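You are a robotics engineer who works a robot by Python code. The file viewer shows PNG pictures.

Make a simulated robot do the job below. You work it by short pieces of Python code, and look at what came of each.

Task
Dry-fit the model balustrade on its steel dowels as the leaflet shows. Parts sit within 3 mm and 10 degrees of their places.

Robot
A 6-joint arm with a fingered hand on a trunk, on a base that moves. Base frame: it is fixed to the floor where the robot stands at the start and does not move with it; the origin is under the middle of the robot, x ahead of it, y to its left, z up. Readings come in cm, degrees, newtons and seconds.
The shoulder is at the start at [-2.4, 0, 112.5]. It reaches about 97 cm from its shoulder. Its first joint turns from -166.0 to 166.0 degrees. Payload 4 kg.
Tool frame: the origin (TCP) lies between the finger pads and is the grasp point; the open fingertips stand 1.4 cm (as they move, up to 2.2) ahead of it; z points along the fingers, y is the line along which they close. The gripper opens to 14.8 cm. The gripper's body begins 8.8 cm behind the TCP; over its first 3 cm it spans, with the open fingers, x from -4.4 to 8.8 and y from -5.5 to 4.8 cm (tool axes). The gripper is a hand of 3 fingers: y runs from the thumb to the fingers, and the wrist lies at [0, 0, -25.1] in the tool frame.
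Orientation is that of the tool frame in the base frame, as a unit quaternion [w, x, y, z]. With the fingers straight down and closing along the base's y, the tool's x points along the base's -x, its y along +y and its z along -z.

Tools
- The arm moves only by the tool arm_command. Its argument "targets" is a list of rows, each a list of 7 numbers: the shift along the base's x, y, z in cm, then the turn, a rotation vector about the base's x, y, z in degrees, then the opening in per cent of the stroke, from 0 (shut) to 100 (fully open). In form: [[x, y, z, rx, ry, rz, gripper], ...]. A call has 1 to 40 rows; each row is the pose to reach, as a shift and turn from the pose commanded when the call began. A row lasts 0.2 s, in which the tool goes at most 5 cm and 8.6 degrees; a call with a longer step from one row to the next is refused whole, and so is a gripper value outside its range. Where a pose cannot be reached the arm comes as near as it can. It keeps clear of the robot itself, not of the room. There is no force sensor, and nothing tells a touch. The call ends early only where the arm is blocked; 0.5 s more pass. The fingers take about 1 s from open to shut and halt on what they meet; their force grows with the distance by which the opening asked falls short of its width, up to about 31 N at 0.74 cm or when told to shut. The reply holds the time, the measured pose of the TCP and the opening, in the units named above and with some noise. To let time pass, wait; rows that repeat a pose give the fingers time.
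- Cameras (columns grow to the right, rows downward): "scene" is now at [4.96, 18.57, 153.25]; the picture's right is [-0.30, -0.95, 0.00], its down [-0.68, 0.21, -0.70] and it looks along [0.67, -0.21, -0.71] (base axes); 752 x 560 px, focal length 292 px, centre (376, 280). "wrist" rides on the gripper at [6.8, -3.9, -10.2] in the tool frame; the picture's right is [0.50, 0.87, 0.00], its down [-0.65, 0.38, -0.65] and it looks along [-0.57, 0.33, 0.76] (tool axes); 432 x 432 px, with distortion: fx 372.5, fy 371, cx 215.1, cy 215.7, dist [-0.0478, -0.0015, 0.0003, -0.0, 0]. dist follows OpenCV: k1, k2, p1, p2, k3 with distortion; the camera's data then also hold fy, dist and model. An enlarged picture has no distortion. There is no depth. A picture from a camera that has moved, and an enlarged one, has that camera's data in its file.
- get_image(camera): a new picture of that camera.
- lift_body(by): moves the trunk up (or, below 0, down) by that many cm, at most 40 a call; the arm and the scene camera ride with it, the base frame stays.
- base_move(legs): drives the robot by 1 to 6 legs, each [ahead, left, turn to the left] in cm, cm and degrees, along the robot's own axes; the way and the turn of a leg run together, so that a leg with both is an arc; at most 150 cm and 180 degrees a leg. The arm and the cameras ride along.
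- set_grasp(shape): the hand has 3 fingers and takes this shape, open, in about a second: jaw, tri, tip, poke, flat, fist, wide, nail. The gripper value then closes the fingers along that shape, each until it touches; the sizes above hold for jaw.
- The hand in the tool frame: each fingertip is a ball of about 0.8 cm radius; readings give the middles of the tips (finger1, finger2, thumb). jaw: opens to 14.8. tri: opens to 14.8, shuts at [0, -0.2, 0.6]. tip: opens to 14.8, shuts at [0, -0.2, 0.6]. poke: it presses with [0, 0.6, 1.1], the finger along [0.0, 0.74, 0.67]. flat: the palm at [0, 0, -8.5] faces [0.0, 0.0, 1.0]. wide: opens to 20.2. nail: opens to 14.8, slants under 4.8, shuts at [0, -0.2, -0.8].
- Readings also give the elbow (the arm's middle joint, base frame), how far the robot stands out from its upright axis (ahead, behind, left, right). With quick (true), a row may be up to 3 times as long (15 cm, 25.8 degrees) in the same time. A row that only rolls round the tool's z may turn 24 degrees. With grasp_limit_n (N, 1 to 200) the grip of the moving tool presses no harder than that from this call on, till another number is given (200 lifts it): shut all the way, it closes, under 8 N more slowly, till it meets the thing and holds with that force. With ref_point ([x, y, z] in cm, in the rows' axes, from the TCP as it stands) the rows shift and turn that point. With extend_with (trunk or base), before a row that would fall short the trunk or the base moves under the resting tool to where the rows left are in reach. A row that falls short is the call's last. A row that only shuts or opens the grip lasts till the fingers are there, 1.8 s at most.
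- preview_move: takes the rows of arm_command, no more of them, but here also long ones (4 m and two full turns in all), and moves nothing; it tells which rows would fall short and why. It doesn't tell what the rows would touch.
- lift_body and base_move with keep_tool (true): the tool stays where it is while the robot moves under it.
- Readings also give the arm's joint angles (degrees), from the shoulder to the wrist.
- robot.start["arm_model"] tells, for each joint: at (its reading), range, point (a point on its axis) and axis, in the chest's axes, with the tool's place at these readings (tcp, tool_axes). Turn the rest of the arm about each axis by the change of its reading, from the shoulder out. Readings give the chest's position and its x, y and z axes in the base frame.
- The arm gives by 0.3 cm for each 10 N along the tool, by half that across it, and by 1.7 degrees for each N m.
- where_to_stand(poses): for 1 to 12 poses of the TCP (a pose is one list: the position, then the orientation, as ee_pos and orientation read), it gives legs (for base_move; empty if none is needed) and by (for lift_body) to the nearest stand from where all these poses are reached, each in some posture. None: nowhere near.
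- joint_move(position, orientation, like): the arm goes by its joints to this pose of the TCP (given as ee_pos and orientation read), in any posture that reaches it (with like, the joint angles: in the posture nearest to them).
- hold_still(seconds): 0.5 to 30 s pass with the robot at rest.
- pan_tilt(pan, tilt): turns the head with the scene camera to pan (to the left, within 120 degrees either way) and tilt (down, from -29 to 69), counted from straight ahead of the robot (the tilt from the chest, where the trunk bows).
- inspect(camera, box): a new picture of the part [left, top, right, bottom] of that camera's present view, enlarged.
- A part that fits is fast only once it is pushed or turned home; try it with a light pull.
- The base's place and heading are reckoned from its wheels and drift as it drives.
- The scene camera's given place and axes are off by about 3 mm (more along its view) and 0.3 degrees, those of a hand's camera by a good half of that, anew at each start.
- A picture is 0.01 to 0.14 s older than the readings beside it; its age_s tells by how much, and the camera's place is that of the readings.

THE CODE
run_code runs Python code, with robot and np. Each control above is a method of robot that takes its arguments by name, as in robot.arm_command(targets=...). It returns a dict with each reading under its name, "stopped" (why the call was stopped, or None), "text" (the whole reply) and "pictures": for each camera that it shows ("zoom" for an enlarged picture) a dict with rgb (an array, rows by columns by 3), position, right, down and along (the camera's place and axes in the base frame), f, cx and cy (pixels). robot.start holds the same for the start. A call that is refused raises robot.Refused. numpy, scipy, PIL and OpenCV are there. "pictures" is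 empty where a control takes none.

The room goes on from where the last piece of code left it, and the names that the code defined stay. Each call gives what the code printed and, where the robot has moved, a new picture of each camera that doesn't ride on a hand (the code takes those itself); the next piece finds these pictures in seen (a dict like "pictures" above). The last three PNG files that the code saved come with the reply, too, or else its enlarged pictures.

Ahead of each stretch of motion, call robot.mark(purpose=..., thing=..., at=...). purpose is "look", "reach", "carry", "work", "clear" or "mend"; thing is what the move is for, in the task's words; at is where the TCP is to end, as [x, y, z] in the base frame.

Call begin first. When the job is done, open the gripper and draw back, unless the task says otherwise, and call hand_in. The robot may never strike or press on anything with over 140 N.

Request:
begin()

```text
The code runs in /workdir/runs/start0.
t: 0.0
ee_pos: [39.8, -10.87, 121.72]
orientation: [0.0, 0.0, 1.0, 0.0]
width: 14.79
shape: jaw
fingertips: [[7.04, 4.03, 0.59], [-7.04, 4.12, 0.58], [0.03, -8.21, 0.64]]
joint angles: [16.2, 0.6, 0.0, 92.0, 2.2, 80.1, -106.5]
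elbow: [6.79, -1.23, 149.3]
trunk travel left (down, up): [-27.5, 4.2]
robot x, y, heading: [0.08, 0.24, -0.1]
stands out: [48.1, 27.8, 35.4, 26.0]
chest position: [-5.46, 0.02, 112.93]
chest axes: [[0.9912, 0.0, -0.1322], [0.0, 1.0, 0.0], [0.1322, 0.0, 0.9912]]
head pan, tilt: [-17.5, 45.4]
at 0 s; pictures: scene
```

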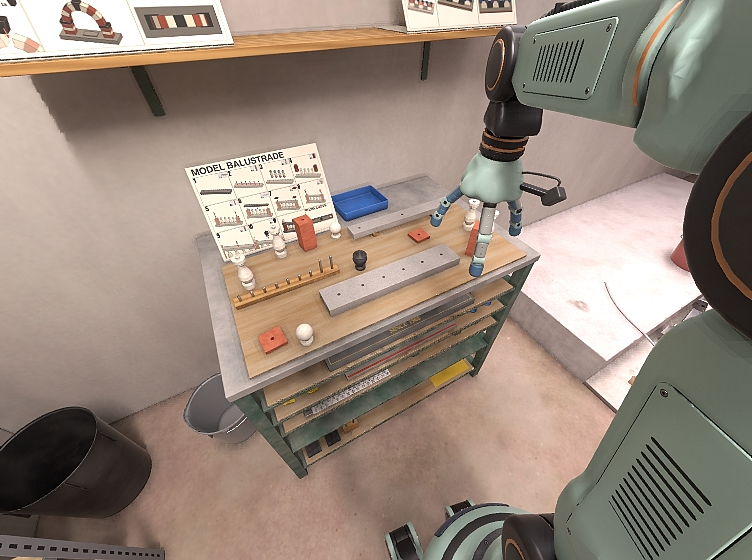

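```python
print(robot.start.keys())
print(robot.start['arm_model'])
from PIL import Image
def save(p,name):
    Image.fromarray(np.asarray(p['rgb']).astype('uint8')).save(name)
r=robot.inspect(camera='scene',box=[180,135,345,265])
print(r['text'])
print({k:(v if k!='rgb' else v.shape) for k,v in r['pictures']['zoom'].items()})
save(r['pictures']['zoom'],'leaf.png')
r=robot.inspect(camera='scene',box=[215,200,395,360]);save(r['pictures']['zoom'],'l.png')
r=robot.inspect(camera='scene',box=[330,170,530,320]);save(r['pictures']['zoom'],'r.png')
```

```text
dict_keys(['stopped', 'text', 't', 'ee_pos', 'orientation', 'width', 'shape', 'fingertips', 'joint angles', 'elbow', 'trunk travel left (down, up)', 'robot x, y, heading', 'stands out', 'chest position', 'chest axes', 'head pan, tilt', 'pictures', 'arm_model'])
{'at': [16.22, 0.58, 0.0, 91.98, 2.15, 80.12, -106.46], 'range': [[-164.0, 164.0], [-84.0, 118.0], [0.0, 0.0], [2.0, 147.0], [-164.0, 164.0], [-115.0, 115.0], [-172.0, 172.0]], 'point': [[3.0, 0.0, -16.75], [3.0, 0.0, 0.0], [3.11, -0.03, 11.23], [7.01, -1.17, 37.4], [17.78, -4.3, 40.7], [40.33, -10.86, 39.65], [41.26, -10.86, 32.72]], 'axis': [[0.0, 0.0, -1.0], [0.2793, 0.9602, 0.0], [0.0, 0.0, 0.0], [0.2793, 0.9602, 0.0], [0.9592, -0.2791, -0.0447], [0.2808, 0.959, 0.0375], [0.1328, -0.0001, -0.9911]], 'slides': [False, False, False, False, False, False, False], 'tcp': [43.65, -10.86, 14.81], 'tool_axes': [[-0.9911, -0.0001, -0.1328], [-0.0001, 1.0, -0.0001], [0.1328, -0.0001, -0.9911]]}
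4.31 times; it has an f, cx and cy of its own
{'position': array([  4.96,  18.57, 153.25]), 'right': array([-0.3004, -0.9538,  0.    ]), 'down': array([-0.6788,  0.2138, -0.7026]), 'along': array([ 0.6701, -0.211 , -0.7116]), 'f': 1259.6, 'cx': 864.9, 'cy': 624.6, 'age_s': 0.107, 'rgb': (560, 752, 3)}
at 0 s; pictures: leaf.png, l.png, r.png
```

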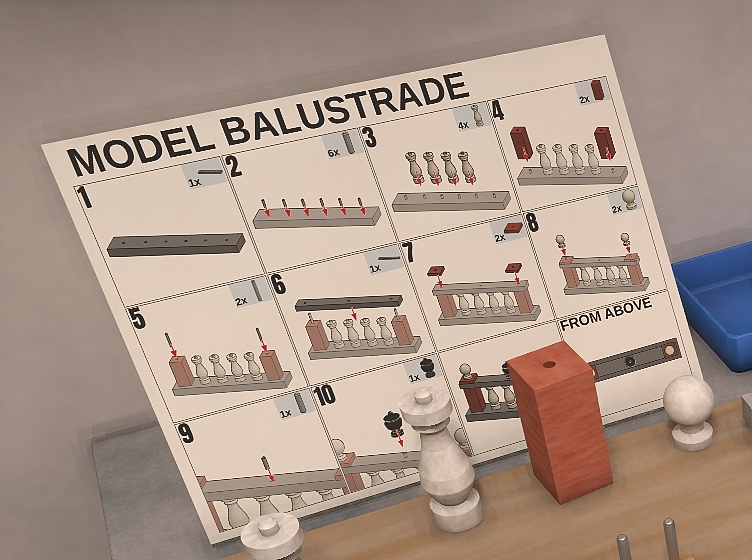

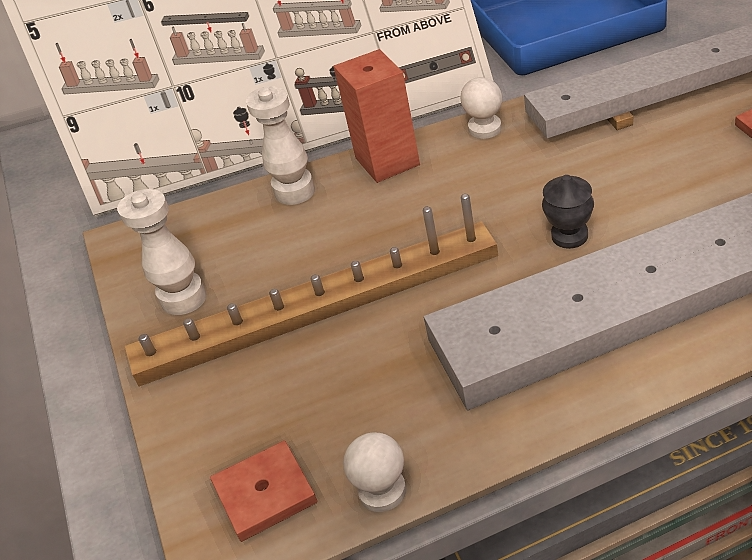

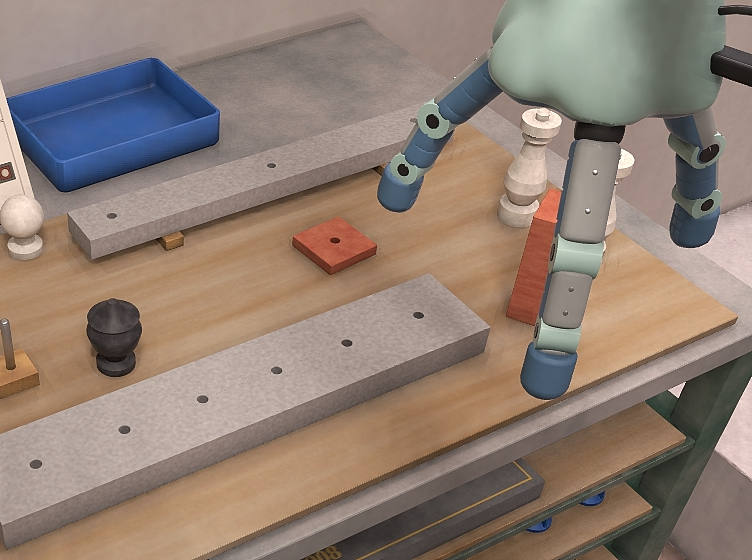

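```python
def Z(box,name=None,cam='scene'):
    r=robot.inspect(camera=cam,box=box)
    p=r['pictures']['zoom']
    if name: save(p,name)
    return p
Z([185,150,275,215],'a.png');Z([255,145,345,210],'b.png');Z([205,195,335,265],'c.png');
```

```text
at 0 s; pictures: a.png, b.png, c.png
```

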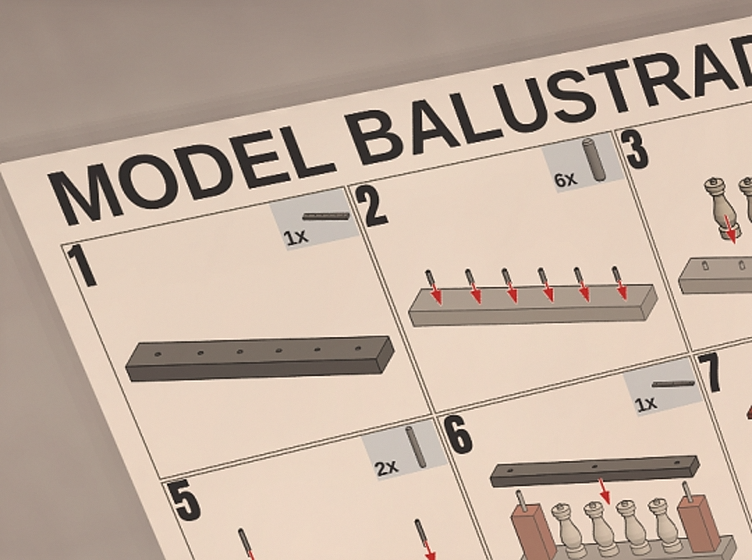

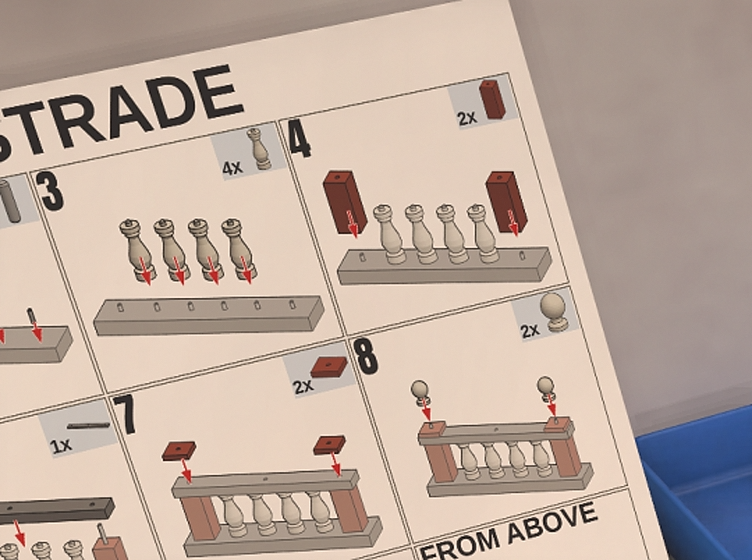

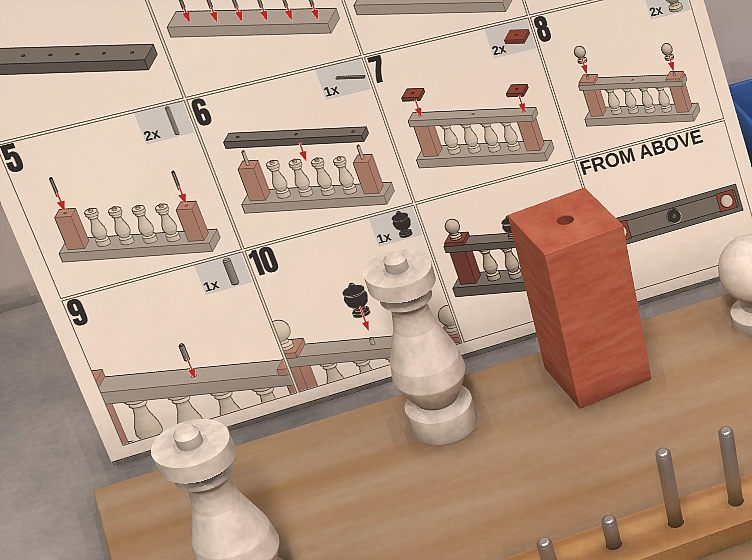

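```python
r=robot.get_image(camera='wrist'); print(r['text']); W0=r['pictures']['wrist']; save(W0,'w0.png')
print({k:(v if k!='rgb' else v.shape) for k,v in W0.items()})
S0=robot.start['pictures']['scene']
print({k:(v if k!='rgb' else v.shape) for k,v in S0.items()})
A1=Z([225,235,350,328],'a.png');A2=Z([315,235,465,340],'b.png')
```

```text
taken
{'position': array([ 33.11, -14.78, 131.97]), 'right': array([-0.4996,  0.8663, -0.0012]), 'down': array([0.6542, 0.3781, 0.6551]), 'along': array([ 0.5679,  0.3265, -0.7556]), 'f': 372.5, 'cx': 215.1, 'cy': 215.7, 'fy': 371.0, 'dist': array([-0.0478, -0.0015,  0.0003, -0.    ,  0.    ]), 'model': 'radial', 'age_s': 0.102, 'rgb': (432, 432, 3)}
{'position': array([  4.96,  18.57, 153.25]), 'right': array([-0.3004, -0.9538,  0.    ]), 'down': array([-0.6788,  0.2138, -0.7026]), 'along': array([ 0.6701, -0.211 , -0.7116]), 'f': 292.4, 'cx': 376.0, 'cy': 280.0, 'age_s': 0.107, 'rgb': (560, 752, 3)}
at 0 s; pictures: w0.png, a.png, b.png
```

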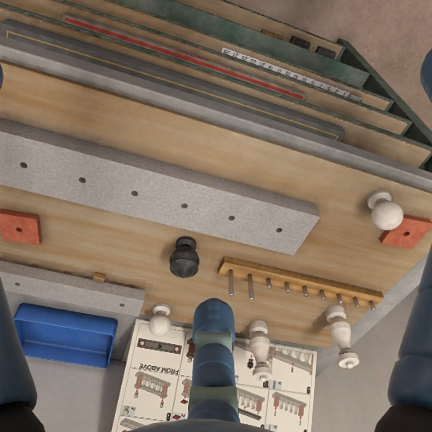

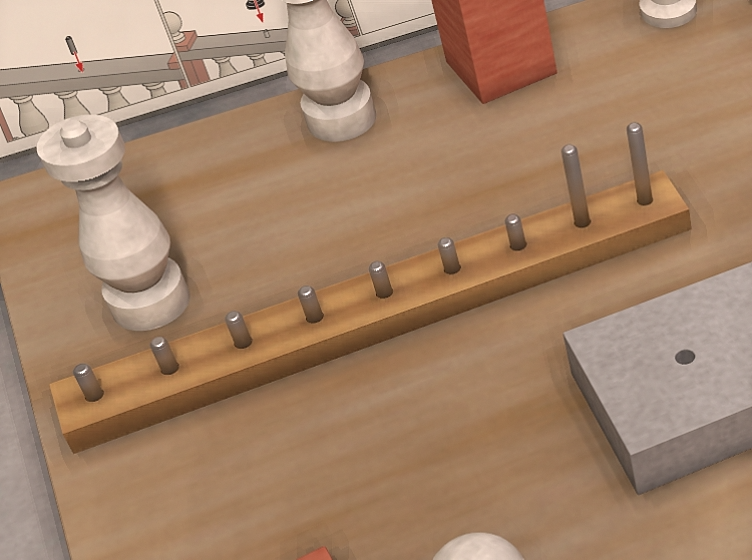

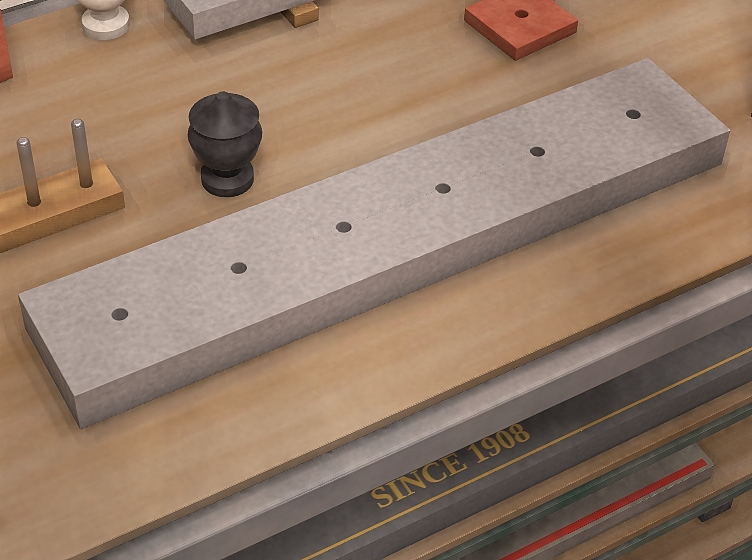

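```python
import cv2
from scipy.spatial.transform import Rotation as Rot
from scipy.optimize import least_squares
def ray(p,uv):
    u,v=uv
    if 'dist' in p and p['dist'] is not None:
        K=np.array([[p['f'],0,p['cx']],[0,p.get('fy',p['f']),p['cy']],[0,0,1.]])
        x,y=cv2.undistortPoints(np.array([[[u,v]]],float),K,np.array(p['dist'],float))[0,0]
    else:
        x=(u-p['cx'])/p['f'];y=(v-p['cy'])/p.get('fy',p['f'])
    d=x*np.array(p['right'])+y*np.array(p['down'])+np.array(p['along'])
    return np.array(p['position'],float),d/np.linalg.norm(d)
def onz(p,uv,z):
    o,d=ray(p,uv);return o+d*(z-o[2])/d[2]
def tri(obs):
    A=np.zeros((3,3));b=np.zeros(3);rs=[ray(p,uv) for p,uv in obs]
    for o,d in rs:
        M=np.eye(3)-np.outer(d,d);A+=M;b+=M@o
    X=np.linalg.solve(A,b)
    return X,[float(np.linalg.norm(np.cross(X-o,d))) for o,d in rs]
def proj(p,X):
    X=np.asarray(X,float);d=X-np.array(p['position'])
    x=d@np.array(p['right']);y=d@np.array(p['down']);z=d@np.array(p['along'])
    x=x/z;y=y/z
    if 'dist' in p and p['dist'] is not None:
        k1,k2,p1,p2,k3=p['dist'];r2=x*x+y*y;s=1+k1*r2+k2*r2*r2
        x,y=x*s+2*p1*x*y+p2*(r2+2*x*x),y*s+p1*(r2+2*y*y)+2*p2*x*y
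    return np.stack([p['cx']+p['f']*x,p['cy']+p.get('fy',p['f'])*y],-1)
np.set_printoptions(precision=2,suppress=True,linewidth=160)
B1=Z([0,110,170,280],'a.png','wrist');B2=Z([160,150,330,320],'b.png','wrist');B3=Z([215,215,400,400],'c.png','wrist')
print({k:(v if k!='rgb' else v.shape) for k,v in B1.items()})
```

```text
{'position': array([ 33.11, -14.78, 131.97]), 'right': array([-0.5 ,  0.87, -0.  ]), 'down': array([0.65, 0.38, 0.66]), 'along': array([ 0.57,  0.33, -0.76]), 'f': 921.6, 'cx': 543.5, 'cy': 268.9, 'age_s': 0.102, 'rgb': (432, 432, 3)}
at 0 s; pictures: a.png, b.png, c.png
```

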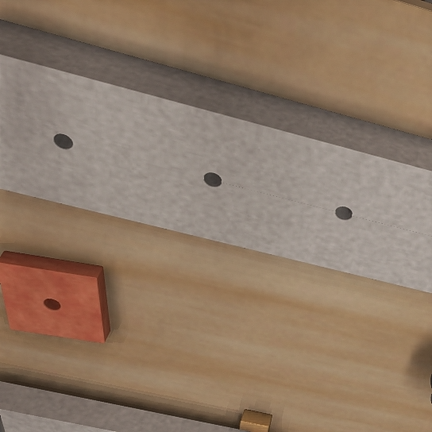

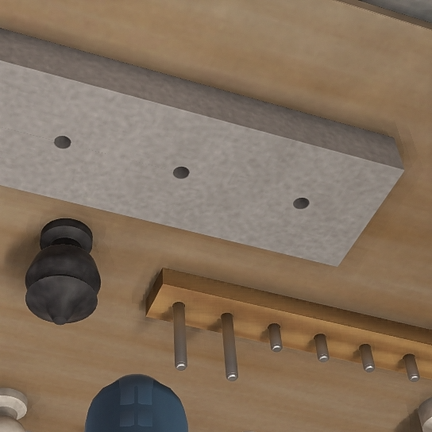

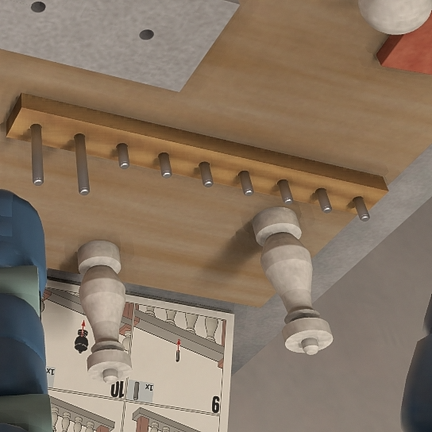

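```python
def blob(p,uv,R=14,dark=True):
    g=cv2.cvtColor(p['rgb'].astype('uint8'),cv2.COLOR_RGB2GRAY).astype(float)
    u,v=int(round(uv[0])),int(round(uv[1]))
    u0=max(u-R,0);v0=max(v-R,0)
    s=g[v0:v+R+1,u0:u+R+1]
    bg=np.median(np.r_[s[0],s[-1],s[:,0],s[:,-1]]); fg=np.percentile(s,3)
    m=(s<(bg+fg)/2).astype('uint8')
    n,lab,st,c=cv2.connectedComponentsWithStats(m)
    i=1+np.argmin([np.hypot(c[k][0]+u0-u,c[k][1]+v0-v)-0.02*st[k][4] for k in range(1,n)])
    cs,_=cv2.findContours((lab==i).astype('uint8'),cv2.RETR_EXTERNAL,cv2.CHAIN_APPROX_NONE)
    mm=np.zeros_like(m);cv2.fillPoly(mm,[cv2.convexHull(cs[0])],1)
    ys,xs=np.nonzero(mm)
    return np.array([xs.mean()+u0,ys.mean()+v0]),mm.sum()
hs=[(120,314),(239,268),(344,227),(443,188),(537,152),(633,114)]
hw=[(B2,(301,203)),(B2,(181,172)),(B2,(62,142)),(B1,(344,213)),(B1,(212,179)),(B1,(63,141))]
H=[]
for s,(p,w) in zip(hs,hw):
    a,ar=blob(A2,s);b,br=blob(p,w)
    X,e=tri([(A2,a),(p,b)]);H.append(X)
    o,d=ray(p,b);dist=(X-o)@np.array(p['along'])
    cs=abs(d[2])/ (d@np.array(p['along']))
    print(X,np.round(e,2),'dia',2*np.sqrt(br/np.pi/cs)*dist/p['f'])
H=np.array(H);print(np.linalg.norm(np.diff(H,axis=0),axis=1))
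ds=[(82,370),(159,343),(234,317),(306,292),(377,267),(446,243),(513,219),(569,150),(634,128)]
dw=[(364,216),(326,208),(287,198),(248,191),(209,181),(168,173),(125,164),(85,191),(39,181)]
for s,w in zip(ds,dw):
    X,e=tri([(A1,s),(B3,w)]);print(X,np.round(e,2))
for nm,s,w in [('pl corner',(A2,(19,295)),(B2,(338,265))),('pl c2',(A2,(76,396)),(B2,(404,169))),('pl c2 bottom',(A2,(81,428)),(B2,(398,138))),('rack',(A1,(689,210)),(B3,(22,107))),('rackb',(A1,(690,228)),(B3,(22,94))),('bal1',(A1,(75,126)),(B3,(311,349)))]:
    print(nm,*tri([s,w]))
```

```text
[60.82 12.06 91.79] [0.17 0.17] dia 0.9286536539353959
[62.27  4.7  91.82] [0.18 0.18] dia 0.9130840159201551
[63.61 -2.16 91.84] [0.19 0.19] dia 0.9283024657322182
[64.98 -9.03 91.86] [0.2 0.2] dia 0.9263358127966727
[ 66.3  -15.88  91.91] [0.21 0.21] dia 0.9423741891555336
[ 67.77 -23.22  91.93] [0.21 0.21] dia 0.9337406833855995
[7.5  7.   7.   6.98 7.49]
[68.13 38.91 92.02] [0.11 0.11]
[68.82 35.48 92.04] [0.12 0.12]
[69.51 32.05 91.96] [0.07 0.07]
[70.17 28.64 92.05] [0.14 0.14]
[70.68 25.18 92.15] [0.08 0.08]
[71.31 21.75 92.26] [0.12 0.12]
[72.05 18.32 92.25] [0.12 0.12]
[72.73 14.94 95.45] [0.17 0.17]
[73.41 11.53 95.44] [0.16 0.16]
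pl corner [63.91 17.2  91.84] [0.16853546317208004, 0.16853546317210177]
pl c2 [55.74 15.55 91.81] [0.1743571066811667, 0.17435710668117682]
pl c2 bottom [55.51 15.59 89.27] [0.14969065265382347, 0.14969065265381853]
rack [72.1   9.48 90.42] [0.20730416345141436, 0.2073041634514199]
rackb [72.15  9.54 89.08] [0.20181326871454278, 0.20181326871455302]
bal1 [ 75.    36.56 100.65] [0.09745104339083692, 0.09745104339086555]
at 0 s; pictures: none, as the robot has not moved
```

```python
def topdown(p,z,xr,yr,s=8):
    xs=np.arange(xr[1],xr[0],-1/s);ys=np.arange(yr[1],yr[0],-1/s)
    X,Y=np.meshgrid(xs,ys,indexing='ij')
    P=np.stack([X,Y,np.full_like(X,z)],-1)
    uv=proj(p,P).astype('float32')
    im=cv2.remap(p['rgb'].astype('uint8'),uv[...,0],uv[...,1],cv2.INTER_CUBIC)
    im=np.ascontiguousarray(im)
    for x in range(int(np.ceil(xr[0]/10))*10,int(xr[1])+1,10):
        r_=int((xr[1]-x)*s);cv2.line(im,(0,r_),(im.shape[1],r_),(0,255,255),1);cv2.putText(im,str(x),(2,r_-2),0,0.4,(255,255,0),1)
    for y in range(int(np.ceil(yr[0]/10))*10,int(yr[1])+1,10):
        c=int((yr[1]-y)*s);cv2.line(im,(c,0),(c,im.shape[0]),(0,255,255),1);cv2.putText(im,str(y),(c+2,12),0,0.4,(255,255,0),1)
    return im
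P=Z([185,140,555,415])
Image.fromarray(topdown(P,89.2,(35,110),(-65,55))).save('a.png')
Z([370,470,560,560],'b.png');
Z([420,130,580,290],'c.png');
for uv in [(228,400),(540,257)]: print(onz(S0,uv,88.3))
print(onz(S0,(305,477),0),onz(S0,(474,376),0))
for uv in [(400,530),(460,503),(425,545)]: print(onz(S0,uv,12),onz(S0,uv,25))
```

```text
[40.27 41.92 88.3 ]
[ 59.88 -56.91  88.3 ]
[41.91 39.86  0.  ] [ 61.32 -56.32   0.  ]
[11.96  7.11 12.  ] [11.32  8.16 25.  ]
[ 12.45 -17.88  12.  ] [ 11.76 -14.53  25.  ]
[ 5.44  0.02 12.  ] [ 5.39  1.73 25.  ]
at 0 s; pictures: a.png, b.png, c.png
```

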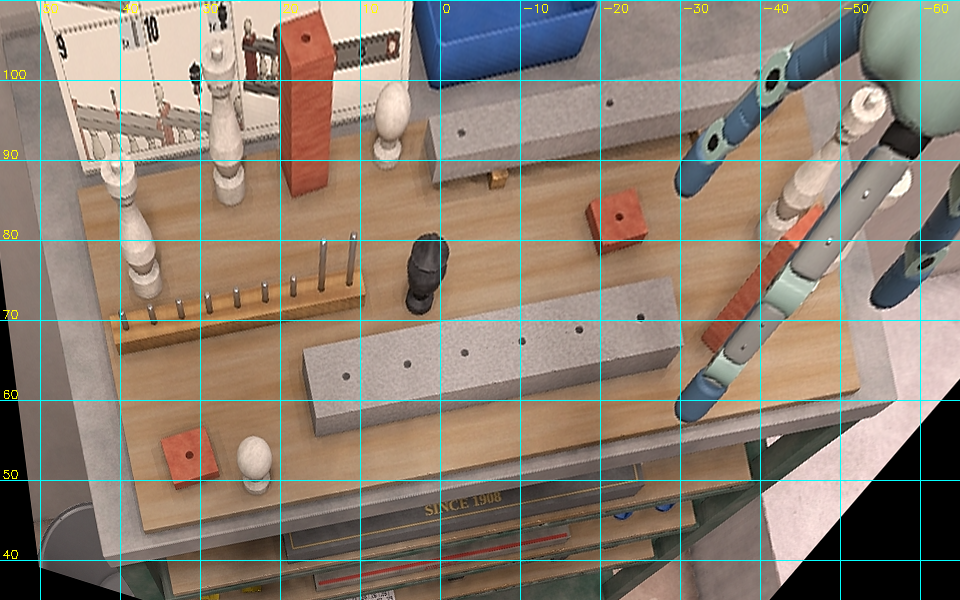

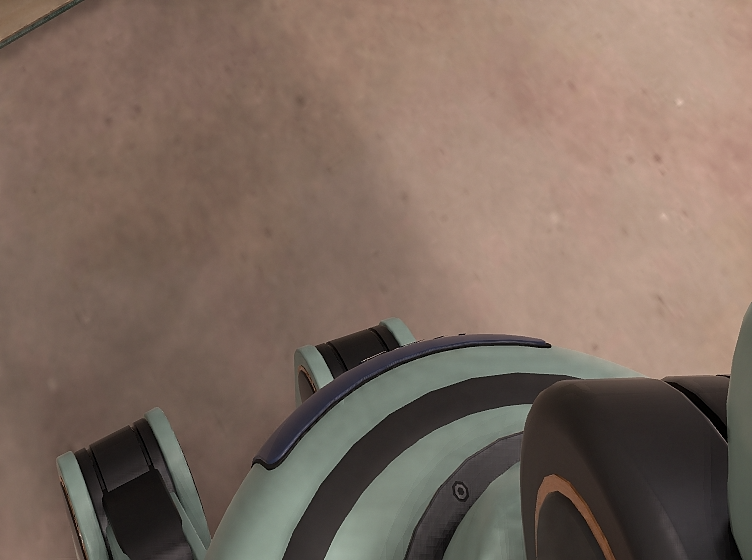

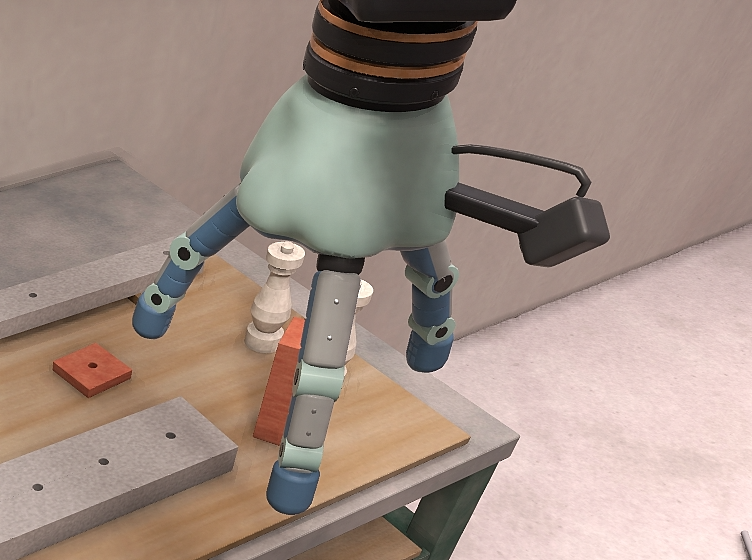

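```python
R0=Rot.from_quat([0,1,0,0])  # x,y,z,w -> fingers down
def Rz(yaw): return Rot.from_euler('z',yaw,degrees=True)*R0
def q(R):
    x,y,z,w=R.as_quat();return [float(w),float(x),float(y),float(z)]
def fromq(qq): return Rot.from_quat([qq[1],qq[2],qq[3],qq[0]])
print(q(Rz(0)))
pts={'d1':(68.1,38.9,91.5),'bal1':(75,36.5,99),'bal2':(86.5,26.5,99),'pierL':(88,17,98),'ballB':(91,6.5,93),'capL':(52,31,90),'rail':(94,-20,92),'bal3':(81.5,-42,99),'bal4':(74,-45,99),'h1':(60.8,12,93),'h6':(67.8,-23.2,112)}
for keys in [list(pts),['d1','bal1','h1','h6'],['rail'],['bal2'],['ballB']]:
    r=robot.where_to_stand(poses=[list(pts[k])+q(Rz(11)) for k in keys]);print(keys,r['text'])
print([m for m in dir(robot) if not m.startswith('_')])
```

```text
[0.0, 0.0, 1.0, 0.0]
['d1', 'bal1', 'bal2', 'pierL', 'ballB', 'capL', 'rail', 'bal3', 'bal4', 'h1', 'h6'] legs: None
by: None
['d1', 'bal1', 'h1', 'h6'] legs: [[15.0, 7.5, 0.0], [0.0, 0.0, -60.0]]
by: 0.0
['rail'] legs: [[30.0, -45.0, 0.0], [0.0, 0.0, -90.0]]
by: 0.0
['bal2'] legs: None
by: None
['ballB'] legs: None
by: None
['Refused', 'start']
at 0 s; pictures: scene
```

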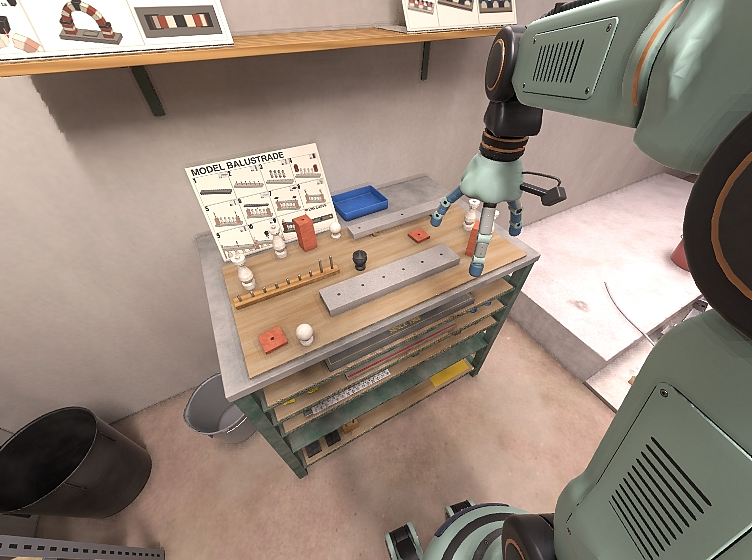

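```python
p0=np.array(robot.start['ee_pos'])
for tgt in [(66,0,92),(68,0,92),(70,0,92),(72,0,92),(76,0,92),(68,0,99),(70,0,99),(68,0,110),(30,0,92),(25,0,92),(35,0,115)]:
    r=robot.preview_move(targets=[list(np.array(tgt)-p0)+[0,0,0,100]])
    print(tgt,r['text'])
print(r.keys())
```

```text
(66, 0, 92) every row is in reach
fingertips at the last pose, as now bent (base frame): [[58.9, 4.1, 91.5], [73.1, 4.1, 91.5], [66.0, -8.2, 91.5]]
(68, 0, 92) every row is in reach
fingertips at the last pose, as now bent (base frame): [[60.9, 4.1, 91.5], [75.1, 4.1, 91.5], [68.0, -8.2, 91.5]]
(70, 0, 92) would fall short: row 1 (row 1: the arm is stretched; short by 0.4 cm and 0.0 degrees; no clear posture reaches the last pose from here; it does with the base 10.0 cm ahead and 0.0 to the left; it does with the tool turned by [0.0, -15.0, 0.0] degrees about the base axes; with extend_with the robot looks for a place from which the rows are in reach)
fingertips at the last pose, as now bent (base frame): [[62.9, 4.1, 91.5], [77.1, 4.1, 91.5], [70.0, -8.2, 91.5]]
(72, 0, 92) would fall short: row 1 (row 1: the arm is stretched; short by 3.3 cm and 0.0 degrees; no clear posture reaches the last pose from here; it does with the base 10.0 cm ahead and 0.0 to the left; it does with the tool turned by [21.0, -21.0, 0.0] degrees about the base axes; with extend_with the robot looks for a place from which the rows are in reach)
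fingertips at the last pose, as now bent (base frame): [[64.9, 4.1, 91.5], [79.1, 4.1, 91.5], [72.0, -8.2, 91.5]]
(76, 0, 92) would fall short: row 1 (row 1: the arm is stretched; short by 9.1 cm and 0.0 degrees; no clear posture reaches the last pose from here; it does with the base 20.0 cm ahead and 0.0 to the left; it does with the tool turned by [0.0, -30.0, 0.0] degrees about the base axes; with extend_with the robot looks for a place from which the rows are in reach)
fingertips at the last pose, as now bent (base frame): [[68.9, 4.1, 91.5], [83.1, 4.1, 91.5], [76.0, -8.2, 91.5]]
(68, 0, 99) every row is in reach
fingertips at the last pose, as now bent (base frame): [[60.9, 4.1, 98.5], [75.1, 4.1, 98.5], [68.0, -8.2, 98.5]]
(70, 0, 99) would fall short: row 1 (row 1: the arm is stretched; short by 1.4 cm and 0.0 degrees; no clear posture reaches the last pose from here; it does with the base 10.0 cm ahead and 0.0 to the left; it does with the tool turned by [0.0, -15.0, 0.0] degrees about the base axes; with extend_with the robot looks for a place from which the rows are in reach)
fingertips at the last pose, as now bent (base frame): [[62.9, 4.1, 98.5], [77.1, 4.1, 98.5], [70.0, -8.2, 98.5]]
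(68, 0, 110) would fall short: row 1 (row 1: the arm is stretched; short by 2.0 cm and 0.0 degrees; no clear posture reaches the last pose from here; it does with the base 10.0 cm ahead and 0.0 to the left; it does with the tool turned by [21.0, -21.0, 0.0] degrees about the base axes; with extend_with the robot looks for a place from which the rows are in reach)
fingertips at the last pose, as now bent (base frame): [[60.9, 4.1, 109.5], [75.1, 4.1, 109.5], [68.0, -8.2, 109.5]]
(30, 0, 92) every row is in reach
fingertips at the last pose, as now bent (base frame): [[22.9, 4.1, 91.5], [37.1, 4.1, 91.5], [30.0, -8.2, 91.5]]
(25, 0, 92) every row is in reach
fingertips at the last pose, as now bent (base frame): [[17.9, 4.1, 91.5], [32.1, 4.1, 91.5], [25.0, -8.2, 91.5]]
(35, 0, 115) every row is in reach
fingertips at the last pose, as now bent (base frame): [[27.9, 4.1, 114.5], [42.1, 4.1, 114.5], [35.0, -8.2, 114.5]]
dict_keys(['stopped', 'text', 'every row is in reach', 'fingertips at the last pose, as now bent (base frame)', 'pictures'])
at 0 s; pictures: scene
```

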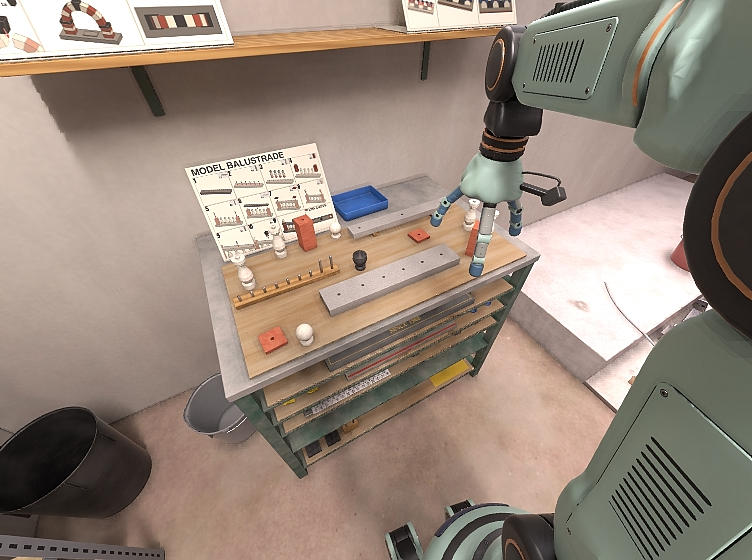

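```python
robot.mark(purpose='look',thing='room between the base and the bench',at=[39.8,-10.9,121.7])
r=robot.pan_tilt(pan=-17.5,tilt=66);print(r['text'])
```

```text
t: 1.2
ee_pos: [39.8, -10.87, 121.72]
orientation: [0.0, 0.0, 1.0, 0.0]
width: 14.79
shape: jaw
fingertips: [[7.04, 4.03, 0.59], [-7.04, 4.12, 0.58], [0.03, -8.21, 0.64]]
joint angles: [16.2, 0.6, 0.0, 92.0, 2.2, 80.1, -106.5]
elbow: [6.79, -1.23, 149.3]
trunk travel left (down, up): [-27.5, 4.2]
robot x, y, heading: [0.08, 0.24, -0.1]
stands out: [48.1, 27.8, 34.6, 26.0]
chest position: [-5.45, 0.02, 112.93]
chest axes: [[0.9912, 0.0, -0.1322], [0.0, 1.0, 0.0], [0.1322, 0.0, 0.9912]]
head pan, tilt: [-17.5, 65.9]
at 1 s; pictures: scene
```

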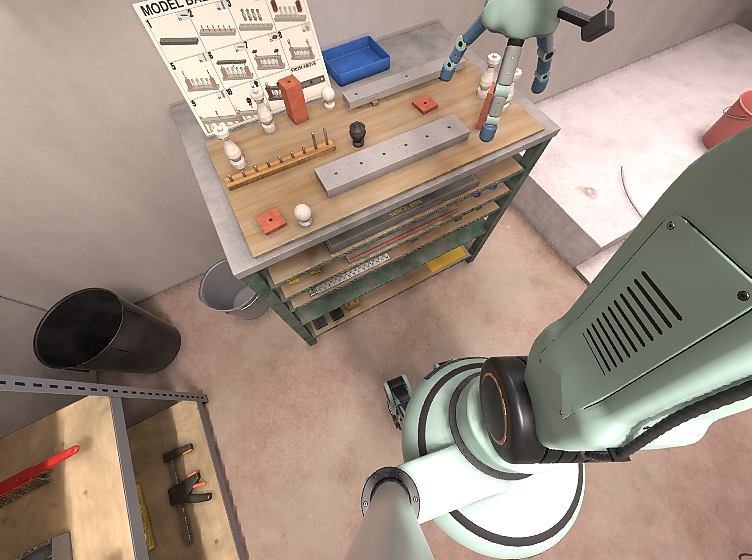

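```python
S1=seen['scene'];print({k:(v if k!='rgb' else v.shape) for k,v in S1.items()})
Z([350,320,530,455],'a.png')
for z in (0,15,30,50,70):
    print(z,onz(S1,(392,378),z),onz(S1,(445,360),z),onz(S1,(475,357),z),onz(S1,(402,440),z))
for k,P_ in {'a':(72,0,92),'b':(76,0,92),'c':(80,0,92),'d':(84,0,92),'e':(88,0,92),'f':(88,17,98),'g':(81.5,-42,99),'h':(75,36.5,99),'i':(94,-20,92)}.items():
    r=robot.where_to_stand(poses=[list(P_)+q(Rz(11))]);print(P_,r['text'].replace('\n',' '))
```

```text
{'position': array([  2.91,  19.21, 150.7 ]), 'right': array([-0.3 , -0.95,  0.  ]), 'down': array([-0.87,  0.27, -0.41]), 'along': array([ 0.39, -0.12, -0.91]), 'f': 292.4, 'cx': 376.0, 'cy': 280.0, 'age_s': 0.113, 'rgb': (560, 752, 3)}
0 [14.49  7.33  0.  ] [ 14.65 -20.87   0.  ] [ 11.47 -35.9    0.  ] [-12.24  11.62   0.  ]
15 [13.34  8.51 15.  ] [ 13.48 -16.88  15.  ] [ 10.62 -30.42  15.  ] [-10.74  12.38  15.  ]
30 [12.19  9.69 30.  ] [ 12.31 -12.89  30.  ] [  9.76 -24.93  30.  ] [-9.23 13.13 30.  ]
50 [10.65 11.27 50.  ] [10.76 -7.57 50.  ] [  8.63 -17.62  50.  ] [-7.22 14.14 50.  ]
70 [ 9.11 12.85 70.  ] [ 9.2  -2.25 70.  ] [  7.49 -10.3   70.  ] [-5.21 15.15 70.  ]
(72, 0, 92) legs: [[22.5, -7.5, 0.0]] by: 0.0
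(76, 0, 92) legs: [[22.5, -7.5, 0.0]] by: 0.0
(80, 0, 92) legs: [[22.5, -7.5, 0.0]] by: 0.0
(84, 0, 92) legs: [[22.5, -7.5, 0.0]] by: 0.0
(88, 0, 92) legs: [[22.5, -7.5, 0.0]] by: 0.0
(88, 17, 98) legs: None by: None
(81.5, -42, 99) legs: [[30.0, -45.0, 0.0]] by: 0.0
(75, 36.5, 99) legs: [[15.0, 30.0, 0.0]] by: 0.0
(94, -20, 92) legs: [[30.0, -45.0, 0.0], [0.0, 0.0, -90.0]] by: 0.0
at 1 s; pictures: scene, a.png
```

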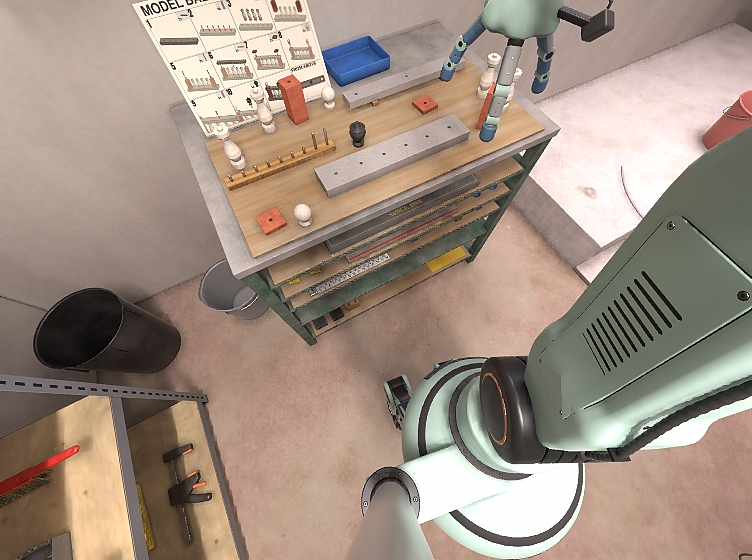

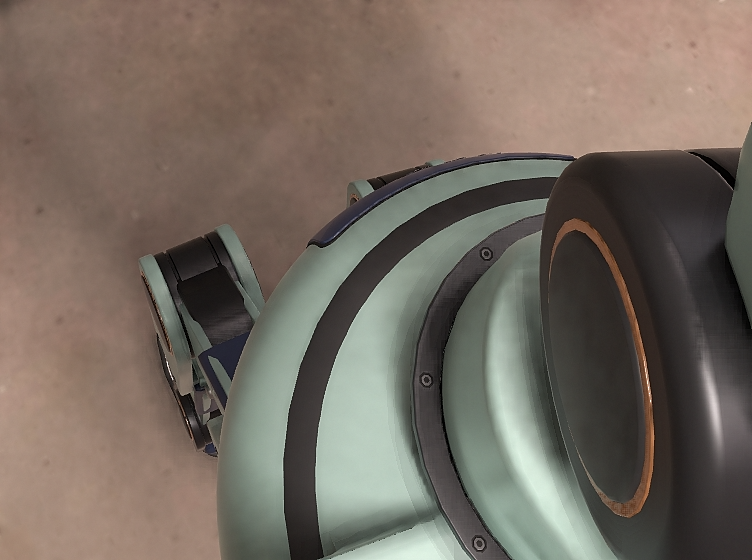

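```python
robot.mark(purpose='reach',thing='steel dowels (stand at the bench)',at=[69,-8.5,121.7])
r=robot.base_move(legs=[[27.3,-8.5,11.2]]);print(r['text'])
r=robot.pan_tilt(pan=-14,tilt=50);print(r['text'])
```

```text
t: 7.5
ee_pos: [66.05, -8.99, 121.83]
orientation: [0.0, -0.087, 0.996, 0.0]
width: 14.79
shape: jaw
fingertips: [[7.04, 4.03, 0.59], [-7.04, 4.12, 0.58], [0.03, -8.21, 0.64]]
joint angles: [16.2, 0.6, 0.0, 92.0, 2.2, 80.1, -106.5]
elbow: [31.42, -5.34, 149.28]
trunk travel left (down, up): [-27.5, 4.2]
robot x, y, heading: [25.18, -5.1, 9.8]
stands out: [48.1, 27.8, 34.6, 26.0]
chest position: [19.56, -6.12, 112.91]
chest axes: [[0.9761, 0.1724, -0.1322], [-0.1739, 0.9848, 0.0], [0.1302, 0.023, 0.9912]]
head pan, tilt: [-17.5, 65.9]
stopped in leg 1: the robot was blocked (the scanner: something stands in the base's way); the commanded pose is now the measured one
t: 8.7
ee_pos: [66.05, -8.99, 121.83]
orientation: [0.0, -0.087, 0.996, 0.0]
width: 14.79
shape: jaw
fingertips: [[7.04, 4.03, 0.59], [-7.04, 4.12, 0.58], [0.03, -8.21, 0.64]]
joint angles: [16.2, 0.6, 0.0, 92.0, 2.2, 80.1, -106.5]
elbow: [31.42, -5.34, 149.28]
trunk travel left (down, up): [-27.5, 4.2]
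robot x, y, heading: [25.18, -5.1, 9.8]
stands out: [48.1, 27.8, 35.0, 26.0]
chest position: [19.56, -6.12, 112.91]
chest axes: [[0.9761, 0.1724, -0.1322], [-0.1739, 0.9848, 0.0], [0.1302, 0.023, 0.9912]]
head pan, tilt: [-14.0, 50.0]
at 9 s; pictures: scene
```

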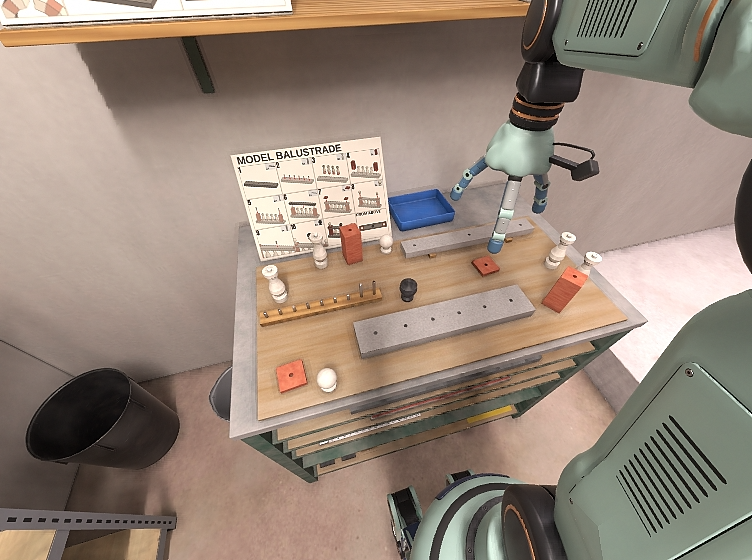

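```python
S2=seen['scene'];print({k:(v if k!='rgb' else v.shape) for k,v in S2.items()})
C1=Z([250,225,385,330],'a.png');C2=Z([345,270,545,365],'b.png');C3=Z([490,215,620,315],'c.png')
```

```text
{'position': array([ 26.3 ,  14.45, 152.62]), 'right': array([-0.07, -1.  ,  0.  ]), 'down': array([-0.76,  0.05, -0.64]), 'along': array([ 0.64, -0.04, -0.77]), 'f': 292.4, 'cx': 376.0, 'cy': 280.0, 'age_s': 0.091, 'rgb': (560, 752, 3)}
at 9 s; pictures: a.png, b.png, c.png
```

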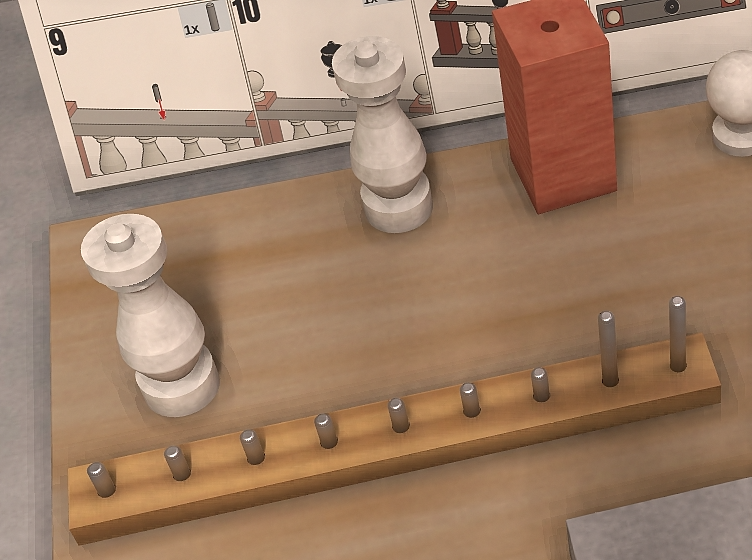

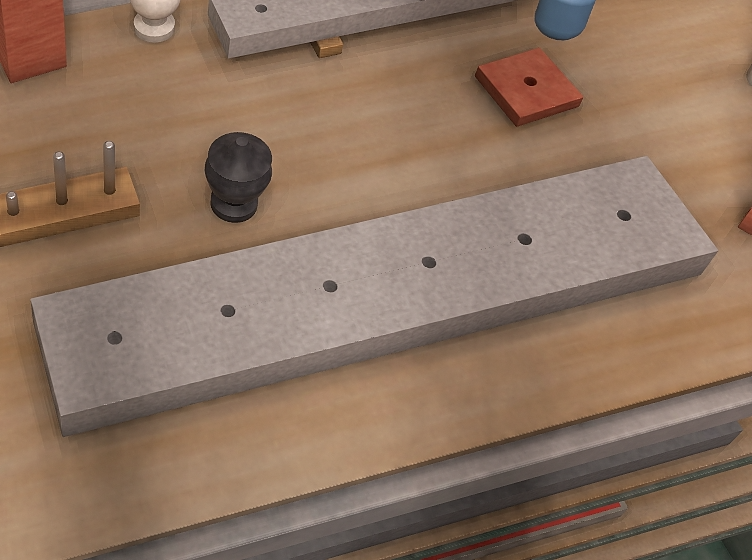

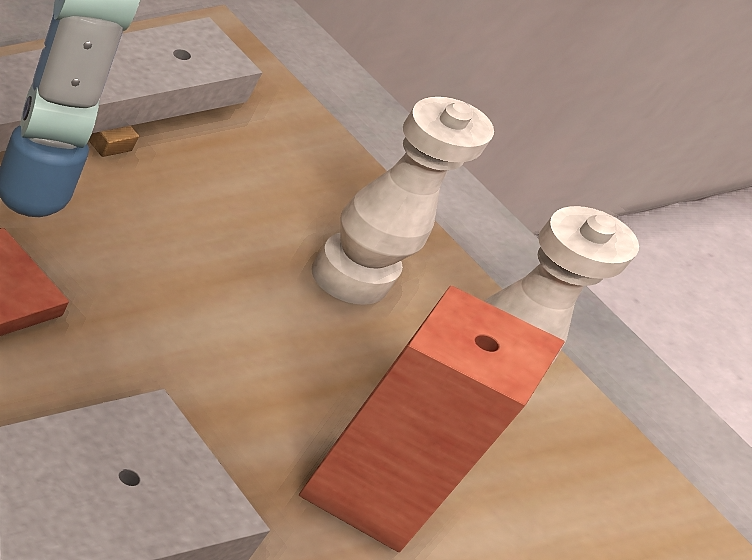

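```python
C4=Z([395,205,545,290],'a.png');C5=Z([305,212,430,305],'b.png');C6=Z([260,330,385,423],'c.png')
```

```text
at 9 s; pictures: a.png, b.png, c.png
```

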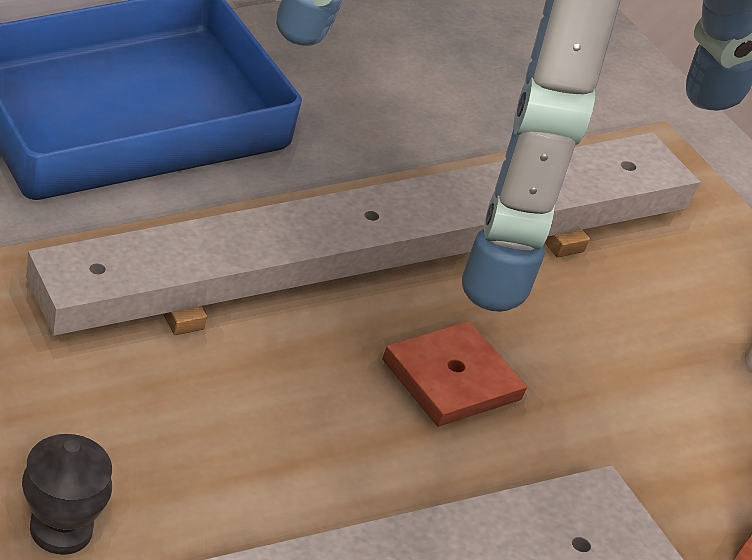

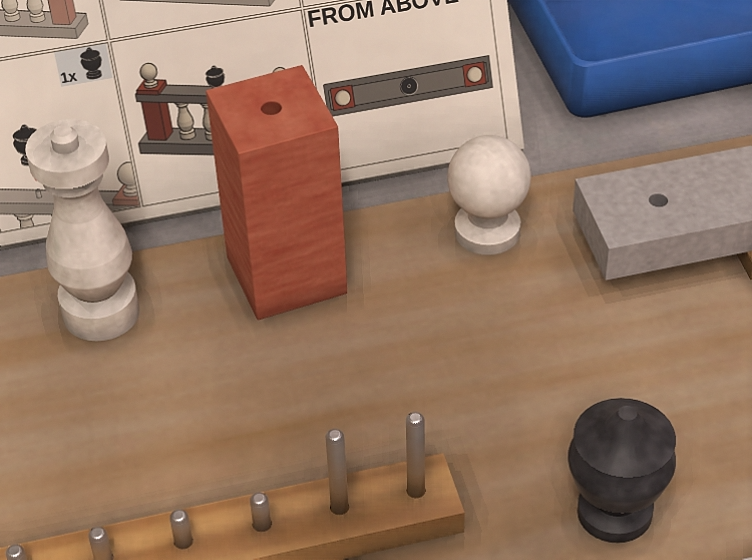

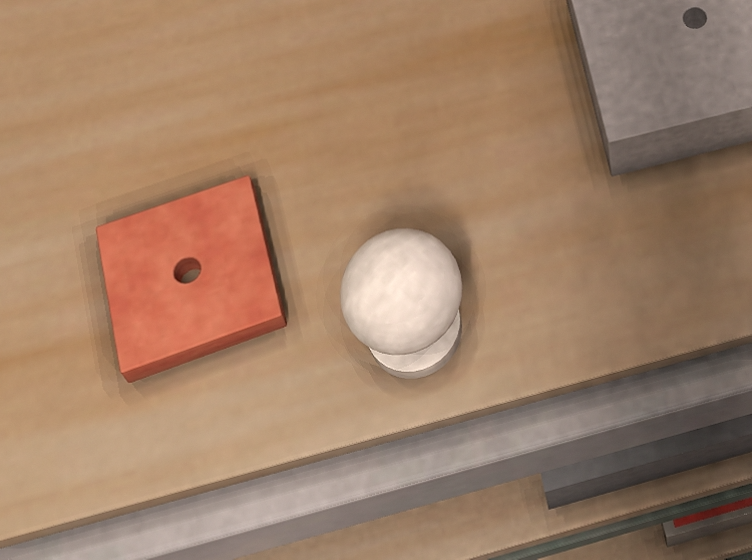

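```python
r=robot.get_image(camera='wrist'); W1=r['pictures']['wrist']; save(W1,'w0.png')
print({k:(v if k!='rgb' else v.shape) for k,v in W1.items()})
D1=Z([200,60,432,292],'a.png','wrist');D2=Z([0,60,232,292],'b.png','wrist')
```

```text
{'position': array([ 60.25, -14.02, 131.95]), 'right': array([-0.64,  0.77,  0.  ]), 'down': array([0.58, 0.49, 0.65]), 'along': array([ 0.5 ,  0.42, -0.76]), 'f': 372.5, 'cx': 215.1, 'cy': 215.7, 'fy': 371.0, 'dist': array([-0.05, -0.  ,  0.  , -0.  ,  0.  ]), 'model': 'radial', 'age_s': 0.085, 'rgb': (432, 432, 3)}
at 9 s; pictures: w0.png, a.png, b.png
```

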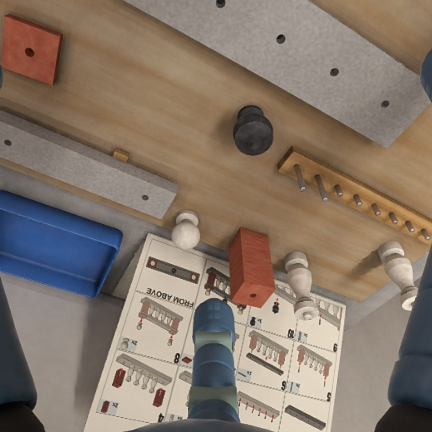

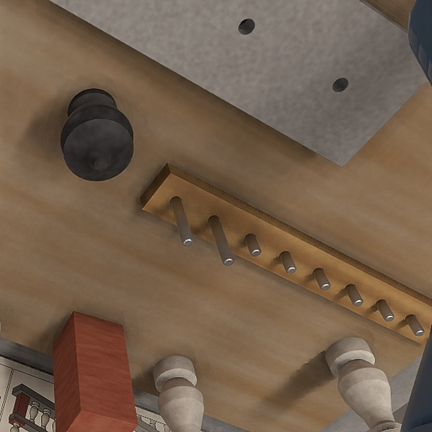

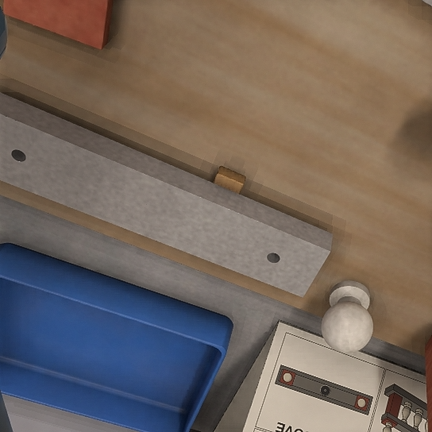

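```python
def T(nm,*obs):
    X,e=tri(obs);print(nm,X,np.round(e,2));return X
hs2=[(114,338),(228,311),(330,286),(429,262),(525,239),(624,215)]
hc2=[blob(C2,s)[0] for s in hs2]
for i,w in enumerate([(D1,(340,85)),(D1,(246,27)),(W1,(281,39))]):
    T('h%d'%i,(C2,hc2[i]),(w[0],blob(w[0],w[1],R=14 if i<2 else 9)[0]))
H2=np.array([onz(C2,c,91.85) for c in hc2]);print(H2,np.linalg.norm(np.diff(H2,axis=0),axis=1))
ds2=[(96,469),(173,452),(248,435),(322,419),(395,403),(468,387),(539,372),(606,316),(677,300)]
dw2=[None,(419,331),(389,317),(357,301),(325,285),(292,269),(256,252),(229,262),(188,242)]
for i,(s,w) in enumerate(zip(ds2,dw2)):
    if w: T('d%d'%i,(C1,s),(D1,w))
T('rail hole L',(C4,blob(C4,(97,269))[0]),(D2,blob(D2,(273,258))[0]))
T('rail hole M',(C4,blob(C4,(372,215))[0]),(D2,blob(D2,(18,155))[0]))
T('rail corner near top',(C4,(56,307)),(D2,(331,251)))
T('rail corner near bot',(C4,(57,335)),(D2,(331,232)))
T('rail corner far top',(C4,(27,251)),(D2,(304,296)))
T('pierL hole',(C5,blob(C5,(271,108),R=18)[0]),(W1,(253,295)))
T('pierL bottom',(C5,(346,293)),(D1,(75,312)))
T('pierL bottom2',(C5,(258,319)),(D1,(123,324)))
T('ballB',(C5,(489,176)),(D2,(347,326)))
T('bal2 top',(C5,(63,130)),(W1,(307,314)))
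T('capR hole',(C4,(456,366)),(W1,(29,52)))
T('urn tip',(C5,(628,411)),(D1,(97,165)))
T('rack top',(C1,(720,385)),(D1,(169,174)))
T('rack bot',(C1,(720,403)),(D1,(167,164)))
T('shelf bracket',(S0,(158,115)),(S2,(208,92)))
T('shelf leaflet corner',(S0,(233,44)),(S2,(291,12)))
T('leaflet TR',(S0,(316,143)),(S2,(381,138)))
T('leaflet TL',(S0,(184,168)),(S2,(231,155)))
T('leaflet BL',(S0,(223,262)),(S2,(260,261)))
```

```text
h0 [61.29 12.27 91.66] [0.14 0.14]
h1 [62.78  4.89 91.63] [0.16 0.16]
h2 [64.18 -2.   91.58] [0.14 0.14]
[[ 61.04  12.2   91.85]
 [ 62.5    4.84  91.85]
 [ 63.89  -2.01  91.85]
 [ 65.26  -8.89  91.85]
 [ 66.63 -15.77  91.85]
 [ 68.11 -23.13  91.85]] [7.5  6.99 7.01 7.02 7.51]
d1 [69.28 35.71 91.98] [0.12 0.12]
d2 [69.99 32.3  92.02] [0.13 0.13]
d3 [70.73 28.91 91.92] [0.11 0.11]
d4 [71.38 25.47 91.98] [0.1 0.1]
d5 [72.   21.99 92.15] [0.12 0.12]
d6 [72.72 18.57 92.11] [0.15 0.15]
d7 [73.41 15.17 95.34] [0.18 0.18]
d8 [74.13 11.73 95.33] [0.14 0.14]
rail hole L [89.98 -1.44 92.22] [0.18 0.18]
rail hole M [ 93.46 -19.07  92.32] [0.2 0.2]
rail corner near top [86.67  1.48 92.4 ] [0.13 0.13]
rail corner near bot [86.66  1.27 90.12] [0.18 0.18]
rail corner far top [91.7   2.54 92.25] [0.13 0.13]
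pierL hole [89.31 17.31 99.8 ] [0.14 0.14]
pierL bottom [87.71 14.34 89.09] [0.22 0.22]
pierL bottom2 [86.26 18.73 88.93] [0.12 0.12]
ballB [91.78  6.84 92.68] [0.14 0.14]
bal2 top [ 87.52  26.54 100.21] [0.14 0.14]
capR hole [ 82.93 -21.81  89.65] [0.2 0.2]
urn tip [73.64  2.74 95.62] [0.2 0.2]
rack top [72.91  9.73 90.08] [0.23 0.23]
rack bot [72.82  9.74 88.73] [0.26 0.26]
shelf bracket [110.62  49.99 127.25] [0.08 0.08]
shelf leaflet corner [ 91.24  23.83 144.18] [0.06 0.06]
leaflet TR [110.77   7.05 114.75] [0.12 0.12]
leaflet TL [106.22  48.52 113.52] [0.01 0.01]
leaflet BL [92.11 46.22 86.3 ] [0.1 0.1]
at 9 s; pictures: none, as the robot has not moved
```

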